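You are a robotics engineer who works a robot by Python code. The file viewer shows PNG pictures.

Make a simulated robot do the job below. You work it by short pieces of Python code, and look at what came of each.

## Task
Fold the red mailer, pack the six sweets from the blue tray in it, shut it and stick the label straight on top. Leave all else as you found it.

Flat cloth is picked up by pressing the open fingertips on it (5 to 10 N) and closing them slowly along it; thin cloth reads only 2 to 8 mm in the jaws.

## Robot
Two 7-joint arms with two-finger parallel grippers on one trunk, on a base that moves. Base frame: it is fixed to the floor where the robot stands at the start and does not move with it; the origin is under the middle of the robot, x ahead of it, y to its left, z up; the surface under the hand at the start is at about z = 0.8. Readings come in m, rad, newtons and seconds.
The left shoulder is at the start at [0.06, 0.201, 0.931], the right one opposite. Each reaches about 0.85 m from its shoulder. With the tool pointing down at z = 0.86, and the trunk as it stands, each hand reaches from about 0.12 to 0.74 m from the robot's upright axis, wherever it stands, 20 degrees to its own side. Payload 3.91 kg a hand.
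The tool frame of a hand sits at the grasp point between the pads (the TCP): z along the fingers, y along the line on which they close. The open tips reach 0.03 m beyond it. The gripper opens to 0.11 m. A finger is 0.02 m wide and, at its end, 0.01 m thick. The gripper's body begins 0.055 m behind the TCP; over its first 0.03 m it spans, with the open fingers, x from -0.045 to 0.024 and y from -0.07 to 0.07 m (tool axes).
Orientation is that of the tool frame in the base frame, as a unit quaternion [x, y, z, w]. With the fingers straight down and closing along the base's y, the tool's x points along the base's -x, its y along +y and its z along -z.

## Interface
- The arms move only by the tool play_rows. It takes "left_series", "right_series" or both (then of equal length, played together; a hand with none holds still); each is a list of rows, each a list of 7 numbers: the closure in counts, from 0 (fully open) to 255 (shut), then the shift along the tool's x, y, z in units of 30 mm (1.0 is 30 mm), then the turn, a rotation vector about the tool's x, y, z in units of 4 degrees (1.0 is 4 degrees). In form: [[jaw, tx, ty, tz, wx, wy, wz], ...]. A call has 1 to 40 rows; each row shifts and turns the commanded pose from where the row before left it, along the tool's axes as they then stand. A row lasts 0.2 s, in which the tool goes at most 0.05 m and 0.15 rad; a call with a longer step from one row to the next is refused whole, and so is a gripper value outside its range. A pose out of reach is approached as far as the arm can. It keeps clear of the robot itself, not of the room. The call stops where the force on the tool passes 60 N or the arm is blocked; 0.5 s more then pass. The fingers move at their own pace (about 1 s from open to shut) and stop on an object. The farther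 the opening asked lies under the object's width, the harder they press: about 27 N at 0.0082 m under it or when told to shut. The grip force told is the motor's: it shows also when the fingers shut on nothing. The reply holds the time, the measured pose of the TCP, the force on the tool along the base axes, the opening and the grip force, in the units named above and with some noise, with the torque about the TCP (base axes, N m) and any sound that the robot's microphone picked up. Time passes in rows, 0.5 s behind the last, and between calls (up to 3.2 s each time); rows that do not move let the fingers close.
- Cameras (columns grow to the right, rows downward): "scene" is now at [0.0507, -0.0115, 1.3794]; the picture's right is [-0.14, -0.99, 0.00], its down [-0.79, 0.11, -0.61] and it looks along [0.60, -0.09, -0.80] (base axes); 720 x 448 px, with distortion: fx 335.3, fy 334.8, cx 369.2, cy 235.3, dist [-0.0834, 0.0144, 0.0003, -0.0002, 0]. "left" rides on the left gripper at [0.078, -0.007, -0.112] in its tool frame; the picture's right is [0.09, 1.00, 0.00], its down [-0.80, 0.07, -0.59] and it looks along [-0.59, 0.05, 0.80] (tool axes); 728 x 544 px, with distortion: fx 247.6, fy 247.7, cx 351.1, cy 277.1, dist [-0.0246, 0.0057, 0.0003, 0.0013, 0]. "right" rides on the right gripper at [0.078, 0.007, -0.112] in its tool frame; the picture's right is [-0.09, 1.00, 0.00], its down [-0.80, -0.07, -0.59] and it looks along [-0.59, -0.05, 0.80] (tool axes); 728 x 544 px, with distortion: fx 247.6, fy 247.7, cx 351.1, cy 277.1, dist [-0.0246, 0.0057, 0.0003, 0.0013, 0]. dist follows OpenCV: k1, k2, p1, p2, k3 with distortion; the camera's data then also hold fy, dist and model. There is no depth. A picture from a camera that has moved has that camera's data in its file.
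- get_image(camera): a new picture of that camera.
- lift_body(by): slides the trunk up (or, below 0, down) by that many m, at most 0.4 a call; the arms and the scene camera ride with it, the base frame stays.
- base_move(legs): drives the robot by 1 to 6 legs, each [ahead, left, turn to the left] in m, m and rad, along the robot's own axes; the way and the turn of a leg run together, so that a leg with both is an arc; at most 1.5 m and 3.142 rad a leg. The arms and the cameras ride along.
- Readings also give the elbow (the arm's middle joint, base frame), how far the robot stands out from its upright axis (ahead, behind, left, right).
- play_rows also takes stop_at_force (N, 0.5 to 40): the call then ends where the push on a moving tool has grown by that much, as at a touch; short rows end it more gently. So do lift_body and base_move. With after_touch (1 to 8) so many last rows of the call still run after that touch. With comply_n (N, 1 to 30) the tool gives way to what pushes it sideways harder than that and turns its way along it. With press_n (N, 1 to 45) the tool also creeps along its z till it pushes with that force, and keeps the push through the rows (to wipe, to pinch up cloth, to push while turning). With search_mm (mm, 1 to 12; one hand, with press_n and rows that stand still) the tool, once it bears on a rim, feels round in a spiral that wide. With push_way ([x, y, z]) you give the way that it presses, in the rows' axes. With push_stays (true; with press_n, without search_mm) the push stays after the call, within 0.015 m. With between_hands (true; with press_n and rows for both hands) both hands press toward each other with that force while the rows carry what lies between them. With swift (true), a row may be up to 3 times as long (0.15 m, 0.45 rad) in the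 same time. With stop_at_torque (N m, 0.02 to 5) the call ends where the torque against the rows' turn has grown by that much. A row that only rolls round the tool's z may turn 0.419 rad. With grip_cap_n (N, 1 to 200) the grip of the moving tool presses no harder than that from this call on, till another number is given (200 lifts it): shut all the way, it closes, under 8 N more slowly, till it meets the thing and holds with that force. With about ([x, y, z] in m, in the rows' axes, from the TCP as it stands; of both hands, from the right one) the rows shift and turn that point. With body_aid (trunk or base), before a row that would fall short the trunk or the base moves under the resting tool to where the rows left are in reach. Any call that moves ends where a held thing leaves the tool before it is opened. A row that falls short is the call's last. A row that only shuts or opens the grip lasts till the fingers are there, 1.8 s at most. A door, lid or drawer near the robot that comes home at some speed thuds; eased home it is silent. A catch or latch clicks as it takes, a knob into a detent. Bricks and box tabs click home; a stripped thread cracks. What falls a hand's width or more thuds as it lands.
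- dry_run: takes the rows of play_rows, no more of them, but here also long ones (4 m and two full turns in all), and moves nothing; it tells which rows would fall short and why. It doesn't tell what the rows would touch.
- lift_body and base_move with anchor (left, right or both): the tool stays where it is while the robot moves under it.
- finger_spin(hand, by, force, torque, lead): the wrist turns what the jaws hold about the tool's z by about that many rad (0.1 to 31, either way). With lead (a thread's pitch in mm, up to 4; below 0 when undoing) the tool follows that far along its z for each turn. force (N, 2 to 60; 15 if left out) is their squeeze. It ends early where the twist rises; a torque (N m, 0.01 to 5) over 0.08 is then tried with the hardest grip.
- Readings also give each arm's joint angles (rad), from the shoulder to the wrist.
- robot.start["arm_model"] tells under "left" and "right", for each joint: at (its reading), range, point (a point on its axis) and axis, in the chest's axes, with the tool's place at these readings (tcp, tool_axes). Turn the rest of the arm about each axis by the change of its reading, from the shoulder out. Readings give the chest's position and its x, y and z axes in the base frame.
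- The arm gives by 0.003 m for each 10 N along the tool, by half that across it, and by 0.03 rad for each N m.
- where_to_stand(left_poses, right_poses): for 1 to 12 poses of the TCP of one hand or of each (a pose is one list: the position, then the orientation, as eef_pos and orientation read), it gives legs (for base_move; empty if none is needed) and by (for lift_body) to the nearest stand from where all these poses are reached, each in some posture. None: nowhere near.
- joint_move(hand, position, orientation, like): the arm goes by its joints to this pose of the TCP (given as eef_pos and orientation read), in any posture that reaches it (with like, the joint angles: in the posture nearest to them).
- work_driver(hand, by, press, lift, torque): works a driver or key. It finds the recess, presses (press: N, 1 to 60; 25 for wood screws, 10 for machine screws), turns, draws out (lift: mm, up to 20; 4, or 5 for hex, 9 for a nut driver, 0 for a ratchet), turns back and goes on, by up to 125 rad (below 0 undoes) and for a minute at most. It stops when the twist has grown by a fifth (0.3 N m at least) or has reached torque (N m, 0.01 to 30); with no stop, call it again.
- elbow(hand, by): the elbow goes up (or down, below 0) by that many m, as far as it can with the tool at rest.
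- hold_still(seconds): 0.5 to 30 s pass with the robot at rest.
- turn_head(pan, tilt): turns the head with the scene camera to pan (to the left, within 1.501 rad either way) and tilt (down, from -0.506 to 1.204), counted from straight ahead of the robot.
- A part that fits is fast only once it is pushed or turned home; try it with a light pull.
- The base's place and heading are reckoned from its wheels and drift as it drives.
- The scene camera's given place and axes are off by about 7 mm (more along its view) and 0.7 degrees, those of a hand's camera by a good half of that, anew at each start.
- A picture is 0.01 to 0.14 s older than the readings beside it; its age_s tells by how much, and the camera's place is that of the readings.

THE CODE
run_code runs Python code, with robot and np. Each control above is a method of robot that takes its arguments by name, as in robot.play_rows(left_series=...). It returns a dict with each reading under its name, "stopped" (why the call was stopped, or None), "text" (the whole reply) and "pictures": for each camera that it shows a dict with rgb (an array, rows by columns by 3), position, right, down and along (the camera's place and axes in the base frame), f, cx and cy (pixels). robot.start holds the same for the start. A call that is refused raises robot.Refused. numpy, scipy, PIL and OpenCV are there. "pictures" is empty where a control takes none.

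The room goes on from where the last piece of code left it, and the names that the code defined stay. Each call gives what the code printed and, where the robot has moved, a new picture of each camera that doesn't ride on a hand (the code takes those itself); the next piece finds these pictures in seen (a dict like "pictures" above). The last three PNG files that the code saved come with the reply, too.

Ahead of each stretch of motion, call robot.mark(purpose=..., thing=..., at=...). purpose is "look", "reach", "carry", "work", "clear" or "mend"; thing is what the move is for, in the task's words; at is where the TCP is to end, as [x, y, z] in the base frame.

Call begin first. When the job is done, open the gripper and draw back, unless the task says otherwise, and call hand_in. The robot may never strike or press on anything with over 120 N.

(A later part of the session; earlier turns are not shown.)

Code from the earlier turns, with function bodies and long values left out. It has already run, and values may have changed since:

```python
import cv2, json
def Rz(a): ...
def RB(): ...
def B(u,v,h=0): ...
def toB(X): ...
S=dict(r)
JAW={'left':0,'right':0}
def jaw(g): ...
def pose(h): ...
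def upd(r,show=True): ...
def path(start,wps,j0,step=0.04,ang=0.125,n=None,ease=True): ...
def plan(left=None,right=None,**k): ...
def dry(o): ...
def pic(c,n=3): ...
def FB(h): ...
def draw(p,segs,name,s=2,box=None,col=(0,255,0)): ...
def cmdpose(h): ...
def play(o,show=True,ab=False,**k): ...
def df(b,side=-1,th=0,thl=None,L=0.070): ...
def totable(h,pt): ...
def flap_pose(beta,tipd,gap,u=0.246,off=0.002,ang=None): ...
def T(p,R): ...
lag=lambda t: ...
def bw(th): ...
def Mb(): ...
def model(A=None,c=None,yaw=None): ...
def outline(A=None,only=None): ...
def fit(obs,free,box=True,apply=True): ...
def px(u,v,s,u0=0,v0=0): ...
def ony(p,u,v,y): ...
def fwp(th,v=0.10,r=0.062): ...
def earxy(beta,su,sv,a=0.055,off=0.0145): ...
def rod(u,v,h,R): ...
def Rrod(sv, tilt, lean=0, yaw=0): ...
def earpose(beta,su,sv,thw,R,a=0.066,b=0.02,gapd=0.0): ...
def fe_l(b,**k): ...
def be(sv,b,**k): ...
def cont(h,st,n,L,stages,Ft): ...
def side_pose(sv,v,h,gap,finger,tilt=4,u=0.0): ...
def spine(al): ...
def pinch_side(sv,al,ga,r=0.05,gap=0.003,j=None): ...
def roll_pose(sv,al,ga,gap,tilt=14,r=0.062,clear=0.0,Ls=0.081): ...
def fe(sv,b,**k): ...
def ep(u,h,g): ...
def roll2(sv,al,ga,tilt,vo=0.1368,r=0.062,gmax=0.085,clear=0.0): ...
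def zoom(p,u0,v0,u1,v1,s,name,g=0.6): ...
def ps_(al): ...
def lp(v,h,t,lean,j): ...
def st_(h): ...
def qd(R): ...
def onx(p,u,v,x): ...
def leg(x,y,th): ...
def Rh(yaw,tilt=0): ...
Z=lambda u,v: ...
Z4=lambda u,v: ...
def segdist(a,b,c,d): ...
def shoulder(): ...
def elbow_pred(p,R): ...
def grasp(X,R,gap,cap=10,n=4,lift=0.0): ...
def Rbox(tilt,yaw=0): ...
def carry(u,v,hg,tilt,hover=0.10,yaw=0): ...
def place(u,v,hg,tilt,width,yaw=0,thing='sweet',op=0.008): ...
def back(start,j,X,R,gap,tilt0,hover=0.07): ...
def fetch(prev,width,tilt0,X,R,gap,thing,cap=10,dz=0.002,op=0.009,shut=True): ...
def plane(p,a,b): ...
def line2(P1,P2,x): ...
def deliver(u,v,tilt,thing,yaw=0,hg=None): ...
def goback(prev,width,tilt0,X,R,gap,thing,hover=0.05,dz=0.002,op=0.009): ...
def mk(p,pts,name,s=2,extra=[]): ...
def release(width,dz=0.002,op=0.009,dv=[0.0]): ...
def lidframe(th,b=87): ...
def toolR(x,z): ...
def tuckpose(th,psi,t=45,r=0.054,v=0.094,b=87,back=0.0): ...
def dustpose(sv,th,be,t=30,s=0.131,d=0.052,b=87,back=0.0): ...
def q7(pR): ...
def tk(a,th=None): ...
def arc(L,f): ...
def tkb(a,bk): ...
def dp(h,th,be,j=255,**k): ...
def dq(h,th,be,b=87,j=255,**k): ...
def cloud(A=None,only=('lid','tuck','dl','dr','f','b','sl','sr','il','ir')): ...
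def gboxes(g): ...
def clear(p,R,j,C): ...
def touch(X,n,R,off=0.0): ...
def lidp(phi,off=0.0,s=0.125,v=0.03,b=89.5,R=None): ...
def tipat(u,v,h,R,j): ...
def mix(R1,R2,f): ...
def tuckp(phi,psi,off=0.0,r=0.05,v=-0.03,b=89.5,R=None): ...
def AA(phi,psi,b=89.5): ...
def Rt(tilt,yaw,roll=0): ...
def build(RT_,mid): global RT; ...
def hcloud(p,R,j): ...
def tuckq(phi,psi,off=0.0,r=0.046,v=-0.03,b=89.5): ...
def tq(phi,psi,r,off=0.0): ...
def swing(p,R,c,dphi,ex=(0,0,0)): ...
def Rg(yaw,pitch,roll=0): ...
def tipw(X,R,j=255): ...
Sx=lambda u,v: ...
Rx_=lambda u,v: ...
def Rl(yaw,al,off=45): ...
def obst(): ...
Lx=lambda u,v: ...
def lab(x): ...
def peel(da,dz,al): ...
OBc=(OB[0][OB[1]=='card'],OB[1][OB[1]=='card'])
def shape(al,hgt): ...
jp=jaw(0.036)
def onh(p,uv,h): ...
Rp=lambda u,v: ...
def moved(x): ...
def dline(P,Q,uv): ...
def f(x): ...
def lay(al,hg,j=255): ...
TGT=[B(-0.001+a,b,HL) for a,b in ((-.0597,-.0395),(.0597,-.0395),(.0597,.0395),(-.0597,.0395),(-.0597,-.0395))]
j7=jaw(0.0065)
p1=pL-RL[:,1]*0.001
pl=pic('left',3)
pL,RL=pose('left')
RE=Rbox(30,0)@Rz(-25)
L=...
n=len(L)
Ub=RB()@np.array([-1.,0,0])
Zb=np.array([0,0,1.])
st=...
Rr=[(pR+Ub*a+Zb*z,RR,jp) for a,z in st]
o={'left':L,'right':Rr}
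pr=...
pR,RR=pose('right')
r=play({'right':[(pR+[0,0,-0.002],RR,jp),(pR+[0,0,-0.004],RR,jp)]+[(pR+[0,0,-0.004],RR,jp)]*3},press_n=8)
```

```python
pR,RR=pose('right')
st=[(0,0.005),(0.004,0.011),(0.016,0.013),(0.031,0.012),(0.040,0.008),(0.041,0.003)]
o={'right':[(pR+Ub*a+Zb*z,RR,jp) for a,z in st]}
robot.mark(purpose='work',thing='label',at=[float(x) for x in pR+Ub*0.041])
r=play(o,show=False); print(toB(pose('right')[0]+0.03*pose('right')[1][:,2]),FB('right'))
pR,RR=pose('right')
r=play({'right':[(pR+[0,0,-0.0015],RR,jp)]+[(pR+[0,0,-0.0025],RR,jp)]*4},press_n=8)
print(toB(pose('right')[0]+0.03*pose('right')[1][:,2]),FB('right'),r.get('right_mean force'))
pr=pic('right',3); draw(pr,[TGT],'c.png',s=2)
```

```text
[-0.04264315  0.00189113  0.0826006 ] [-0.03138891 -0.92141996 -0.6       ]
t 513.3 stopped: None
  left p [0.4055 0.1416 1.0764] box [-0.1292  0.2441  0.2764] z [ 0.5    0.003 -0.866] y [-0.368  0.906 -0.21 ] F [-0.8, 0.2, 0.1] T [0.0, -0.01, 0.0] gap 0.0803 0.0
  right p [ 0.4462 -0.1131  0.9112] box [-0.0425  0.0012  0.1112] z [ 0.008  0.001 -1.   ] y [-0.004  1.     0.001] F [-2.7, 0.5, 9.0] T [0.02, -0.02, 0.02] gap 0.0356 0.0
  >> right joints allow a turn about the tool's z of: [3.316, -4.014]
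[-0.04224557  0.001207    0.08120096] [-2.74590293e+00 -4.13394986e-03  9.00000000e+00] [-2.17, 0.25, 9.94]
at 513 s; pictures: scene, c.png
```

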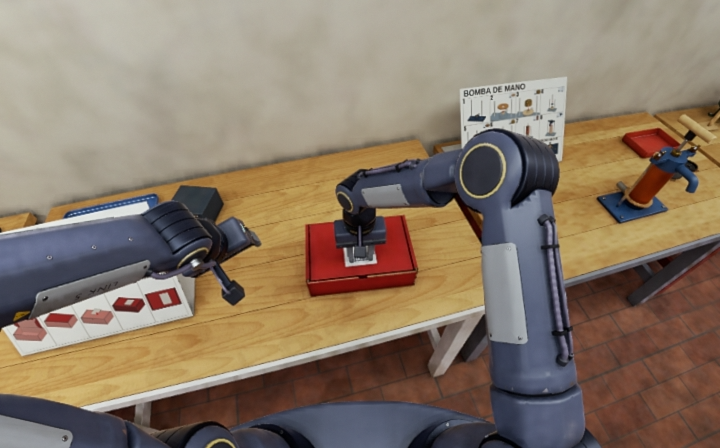

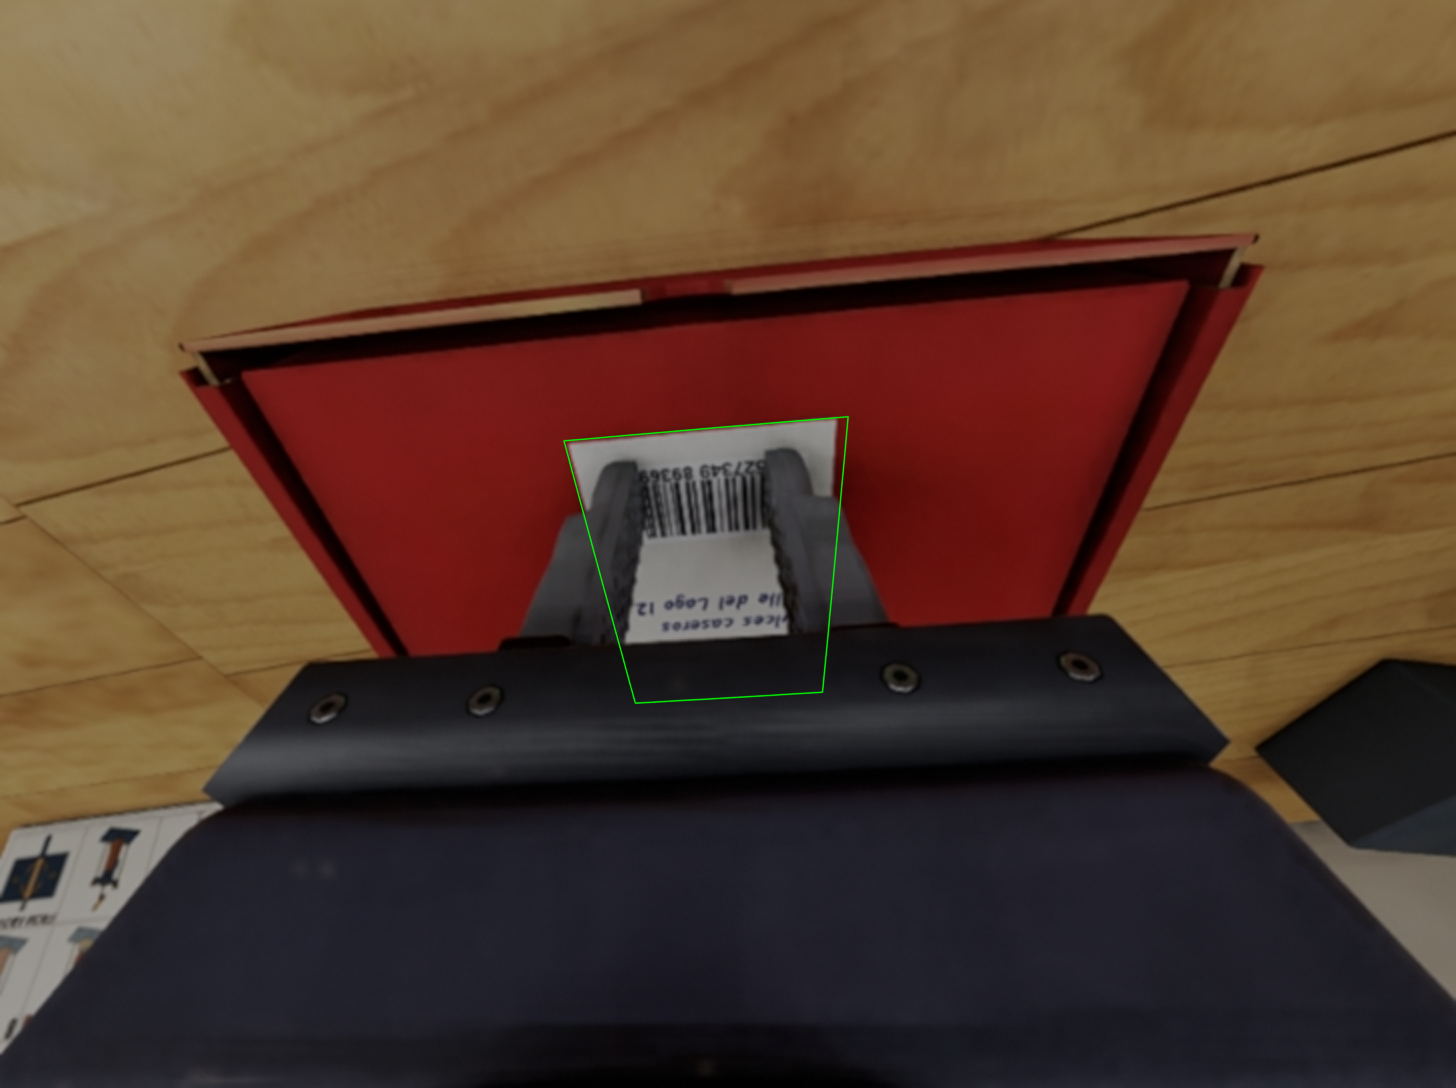

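```python
pR,RR=pose('right'); RF=Rbox(20,0); T=pR+0.03*RR[:,2]
o=plan(right=[tipw(T+[0,0,0.04],RR,jp),tipw(B(-0.075,-0.08,0.205),mix(RR,RF,0.4),jaw(0.055)),tipw(B(-0.115,-0.235,0.255),RF,jaw(0.08))],step=0.036)
r=dry(o)
robot.mark(purpose='clear',thing='red mailer',at=[float(x) for x in o['right'][-1][0]])
r=play(o)
ps=pic('scene',6); zoom(ps,285,195,445,310,8,'a.png',0.9)
pr=pic('right',5); zoom(pr,364,0,728,320,4,'b.png',0.7)
pl=pic('left',5); zoom(pl,0,0,400,320,3,'c.png',0.9)
```

```text
every row is in reach
t 516.6 stopped: None
  left p [0.4046 0.141  1.0763] box [-0.13    0.2433  0.2763] z [ 0.5    0.003 -0.866] y [-0.368  0.906 -0.21 ] F [-0.4, 0.3, -0.2] T [0.01, -0.01, 0.03] gap 0.0803 0.0
  right p [ 0.3205 -0.332   1.0799] box [-0.1259 -0.2371  0.2799] z [ 0.341 -0.004 -0.94 ] y [ 0.001  1.    -0.004] F [0.4, 0.6, -0.4] T [-0.03, -0.02, 0.01] gap 0.0796 0.1
  >> right joints allow a turn about the tool's z of: [4.189, -3.491]
at 517 s; pictures: scene, a.png, b.png, c.png
```

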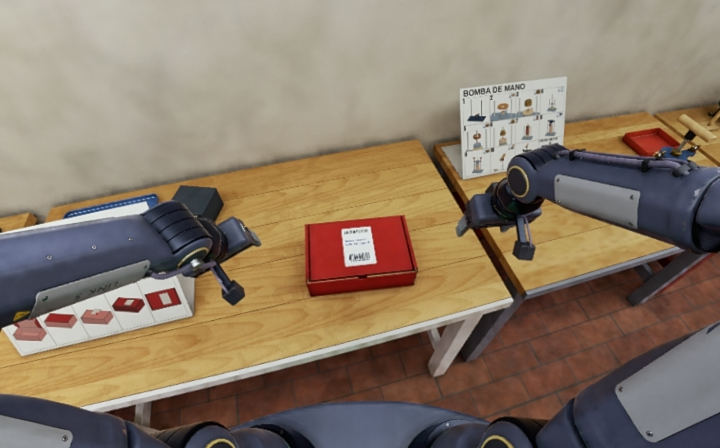

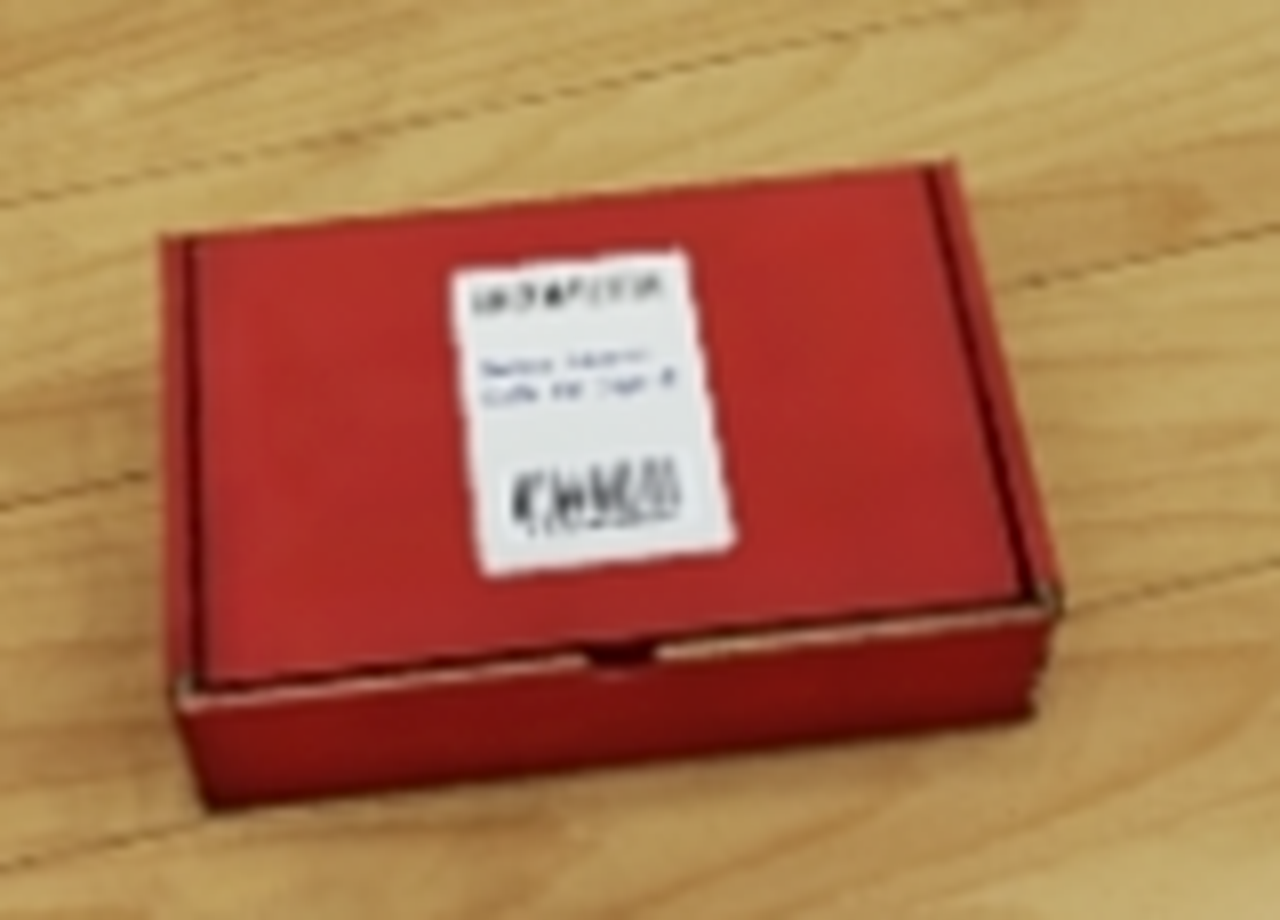

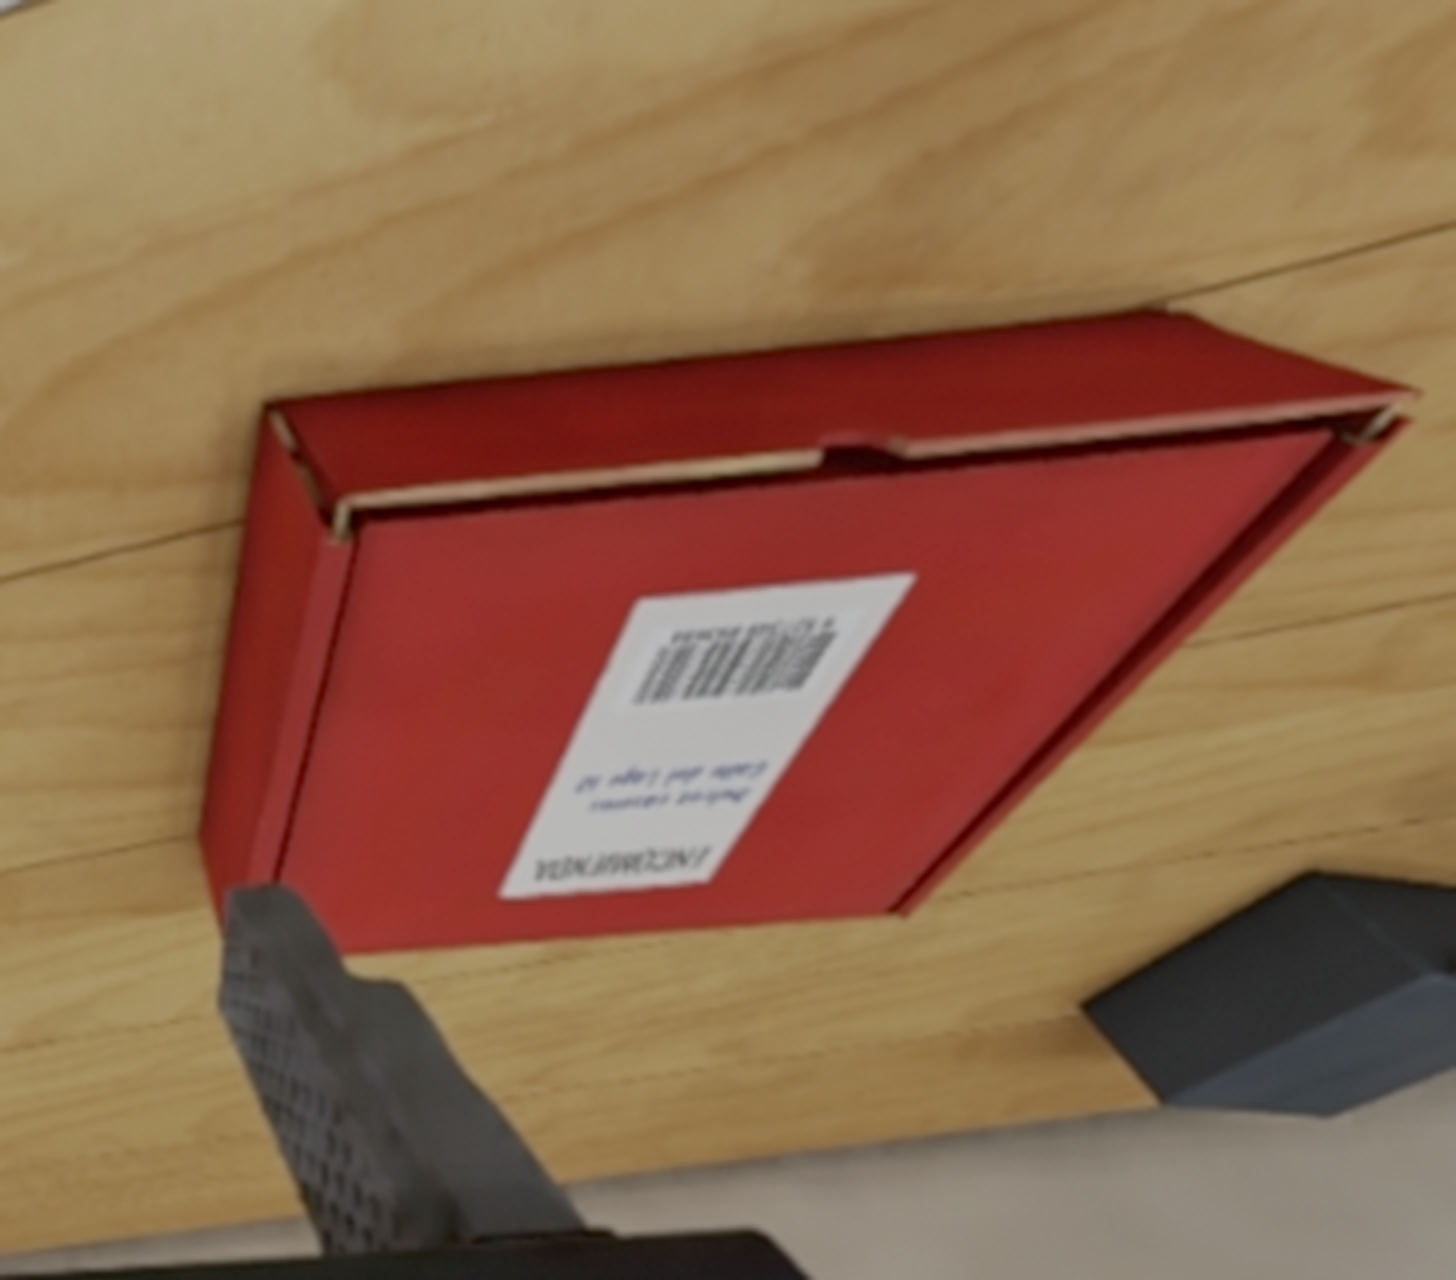

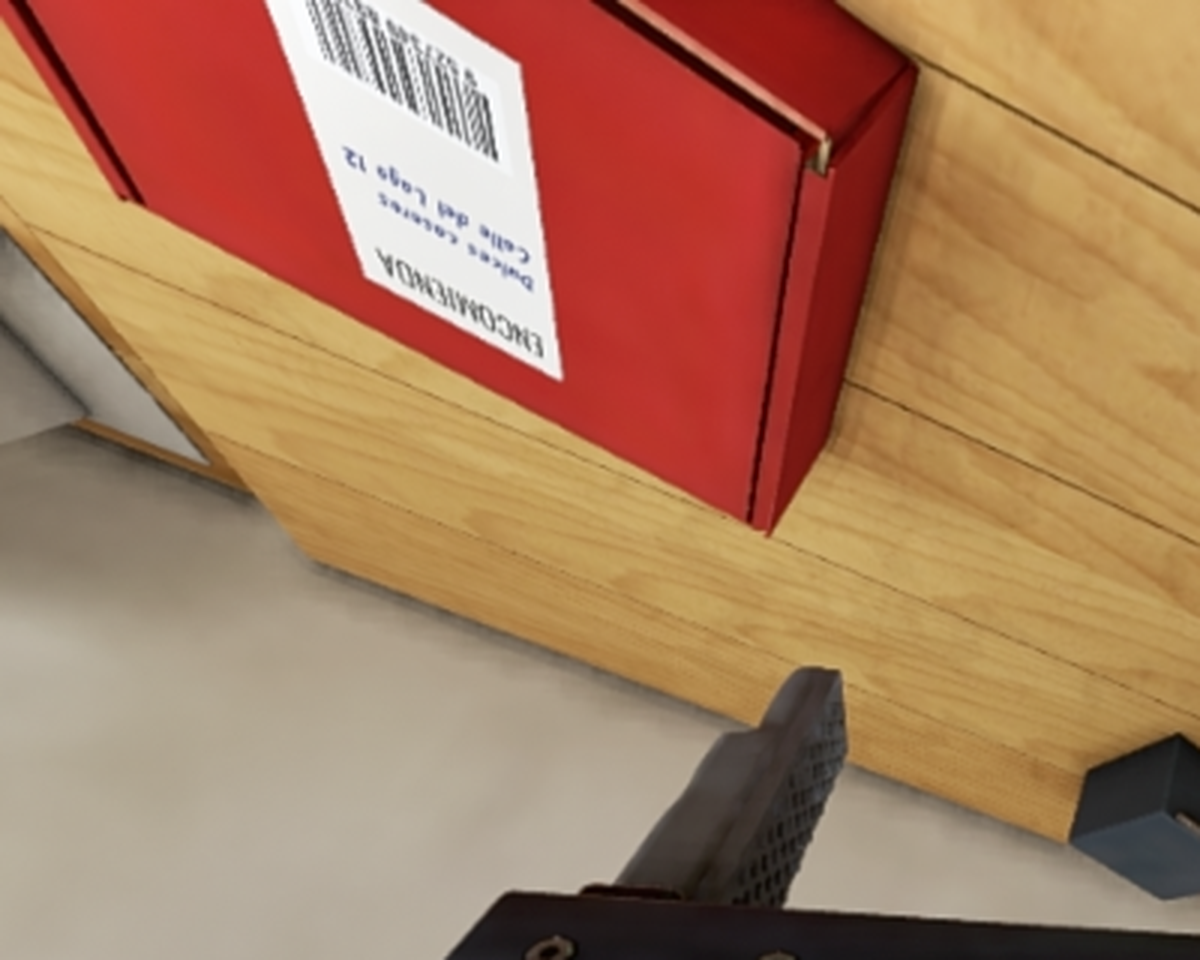

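```python
Rq=lambda u,v:px(u,v,4,364,0)
Lc=np.array([onh(pr,Rq(*uv),0.082)[:2] for uv in ((638,599),(918,572),(711,882),(497,899))])
Dc=np.array([onh(pr,Rq(*uv),0.082)[:2] for uv in ((366,520),(1337,430),(888,912),(345,954))])
ang=lambda a,b:np.degrees(np.arctan2(*(b-a)[::-1]))
print(Lc.round(4),Dc.round(4))
print('label cross edges',ang(Lc[0],Lc[1]),ang(Lc[3],Lc[2]),'lid front/back',ang(Dc[0],Dc[1]),ang(Dc[3],Dc[2]))
print('label long edges',ang(Lc[0],Lc[3]),ang(Lc[1],Lc[2]),'lid side',ang(Dc[1],Dc[2]))
print('centre',Lc.mean(0),'lid centre',(Dc[0]+Dc[2])/2)
r=robot.hold_still(seconds=4); upd(r)
pr2=pic('right',5); d=np.abs(cv2.GaussianBlur(pr2['rgb'].astype(np.float32),(0,0),1)-cv2.GaussianBlur(pr['rgb'].astype(np.float32),(0,0),1)).max(2)[70:250,400:725]
print('change',d.mean(),np.percentile(d,99.5)); zoom(pr2,364,0,728,320,3,'b.png',0.7)
```

```text
[[-0.0588 -0.0398]
 [-0.0597  0.0372]
 [ 0.0595  0.044 ]
 [ 0.0599 -0.0362]] [[-0.0881 -0.124 ]
 [-0.0877  0.1192]
 [ 0.0844  0.1267]
 [ 0.0851 -0.0878]]
label cross edges 90.68080110428637 90.26514020195964 lid front/back 89.91287157555786 90.19875635663135
label long edges 1.703838850702857 3.2549740275665218 lid side 2.501548801699208
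centre [0.0002167  0.00132002] lid centre [-0.001835    0.00136616]
t 520.6 stopped: None
  left p [0.4046 0.1411 1.0763] box [-0.13    0.2434  0.2763] z [ 0.5    0.003 -0.866] y [-0.368  0.906 -0.21 ] F [0.2, 0.0, 0.3] T [0.0, 0.02, 0.01] gap 0.0803 0.1
  right p [ 0.3205 -0.3323  1.0801] box [-0.1258 -0.2374  0.2801] z [ 0.342 -0.002 -0.94 ] y [ 0.001  1.    -0.002] F [0.2, -0.7, -1.2] T [-0.02, 0.01, 0.01] gap 0.0796 0.1
change 0.84374577 5.0207973
at 521 s; pictures: scene, b.png
```

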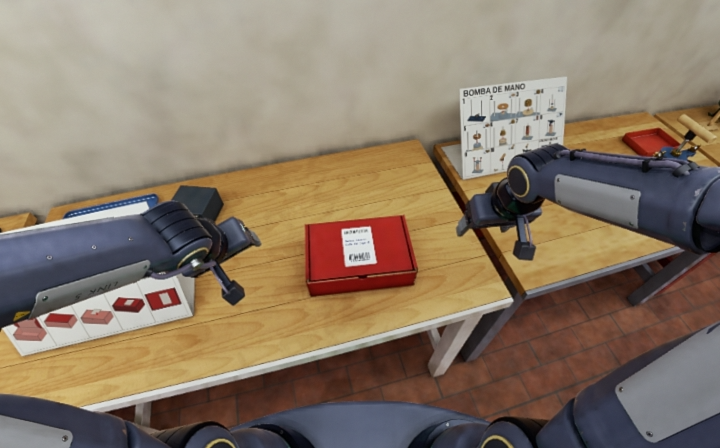

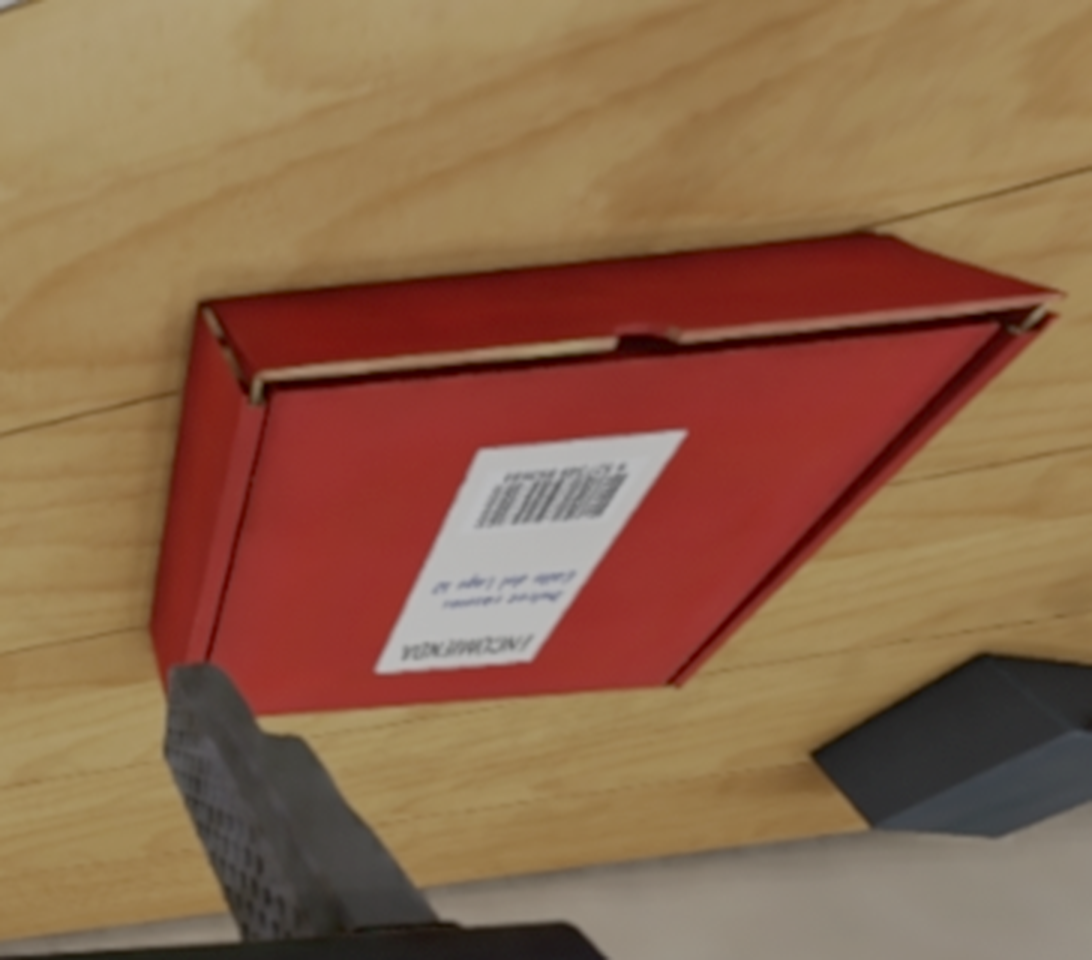

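Request:
hand_in()

```text
Handed in.
```

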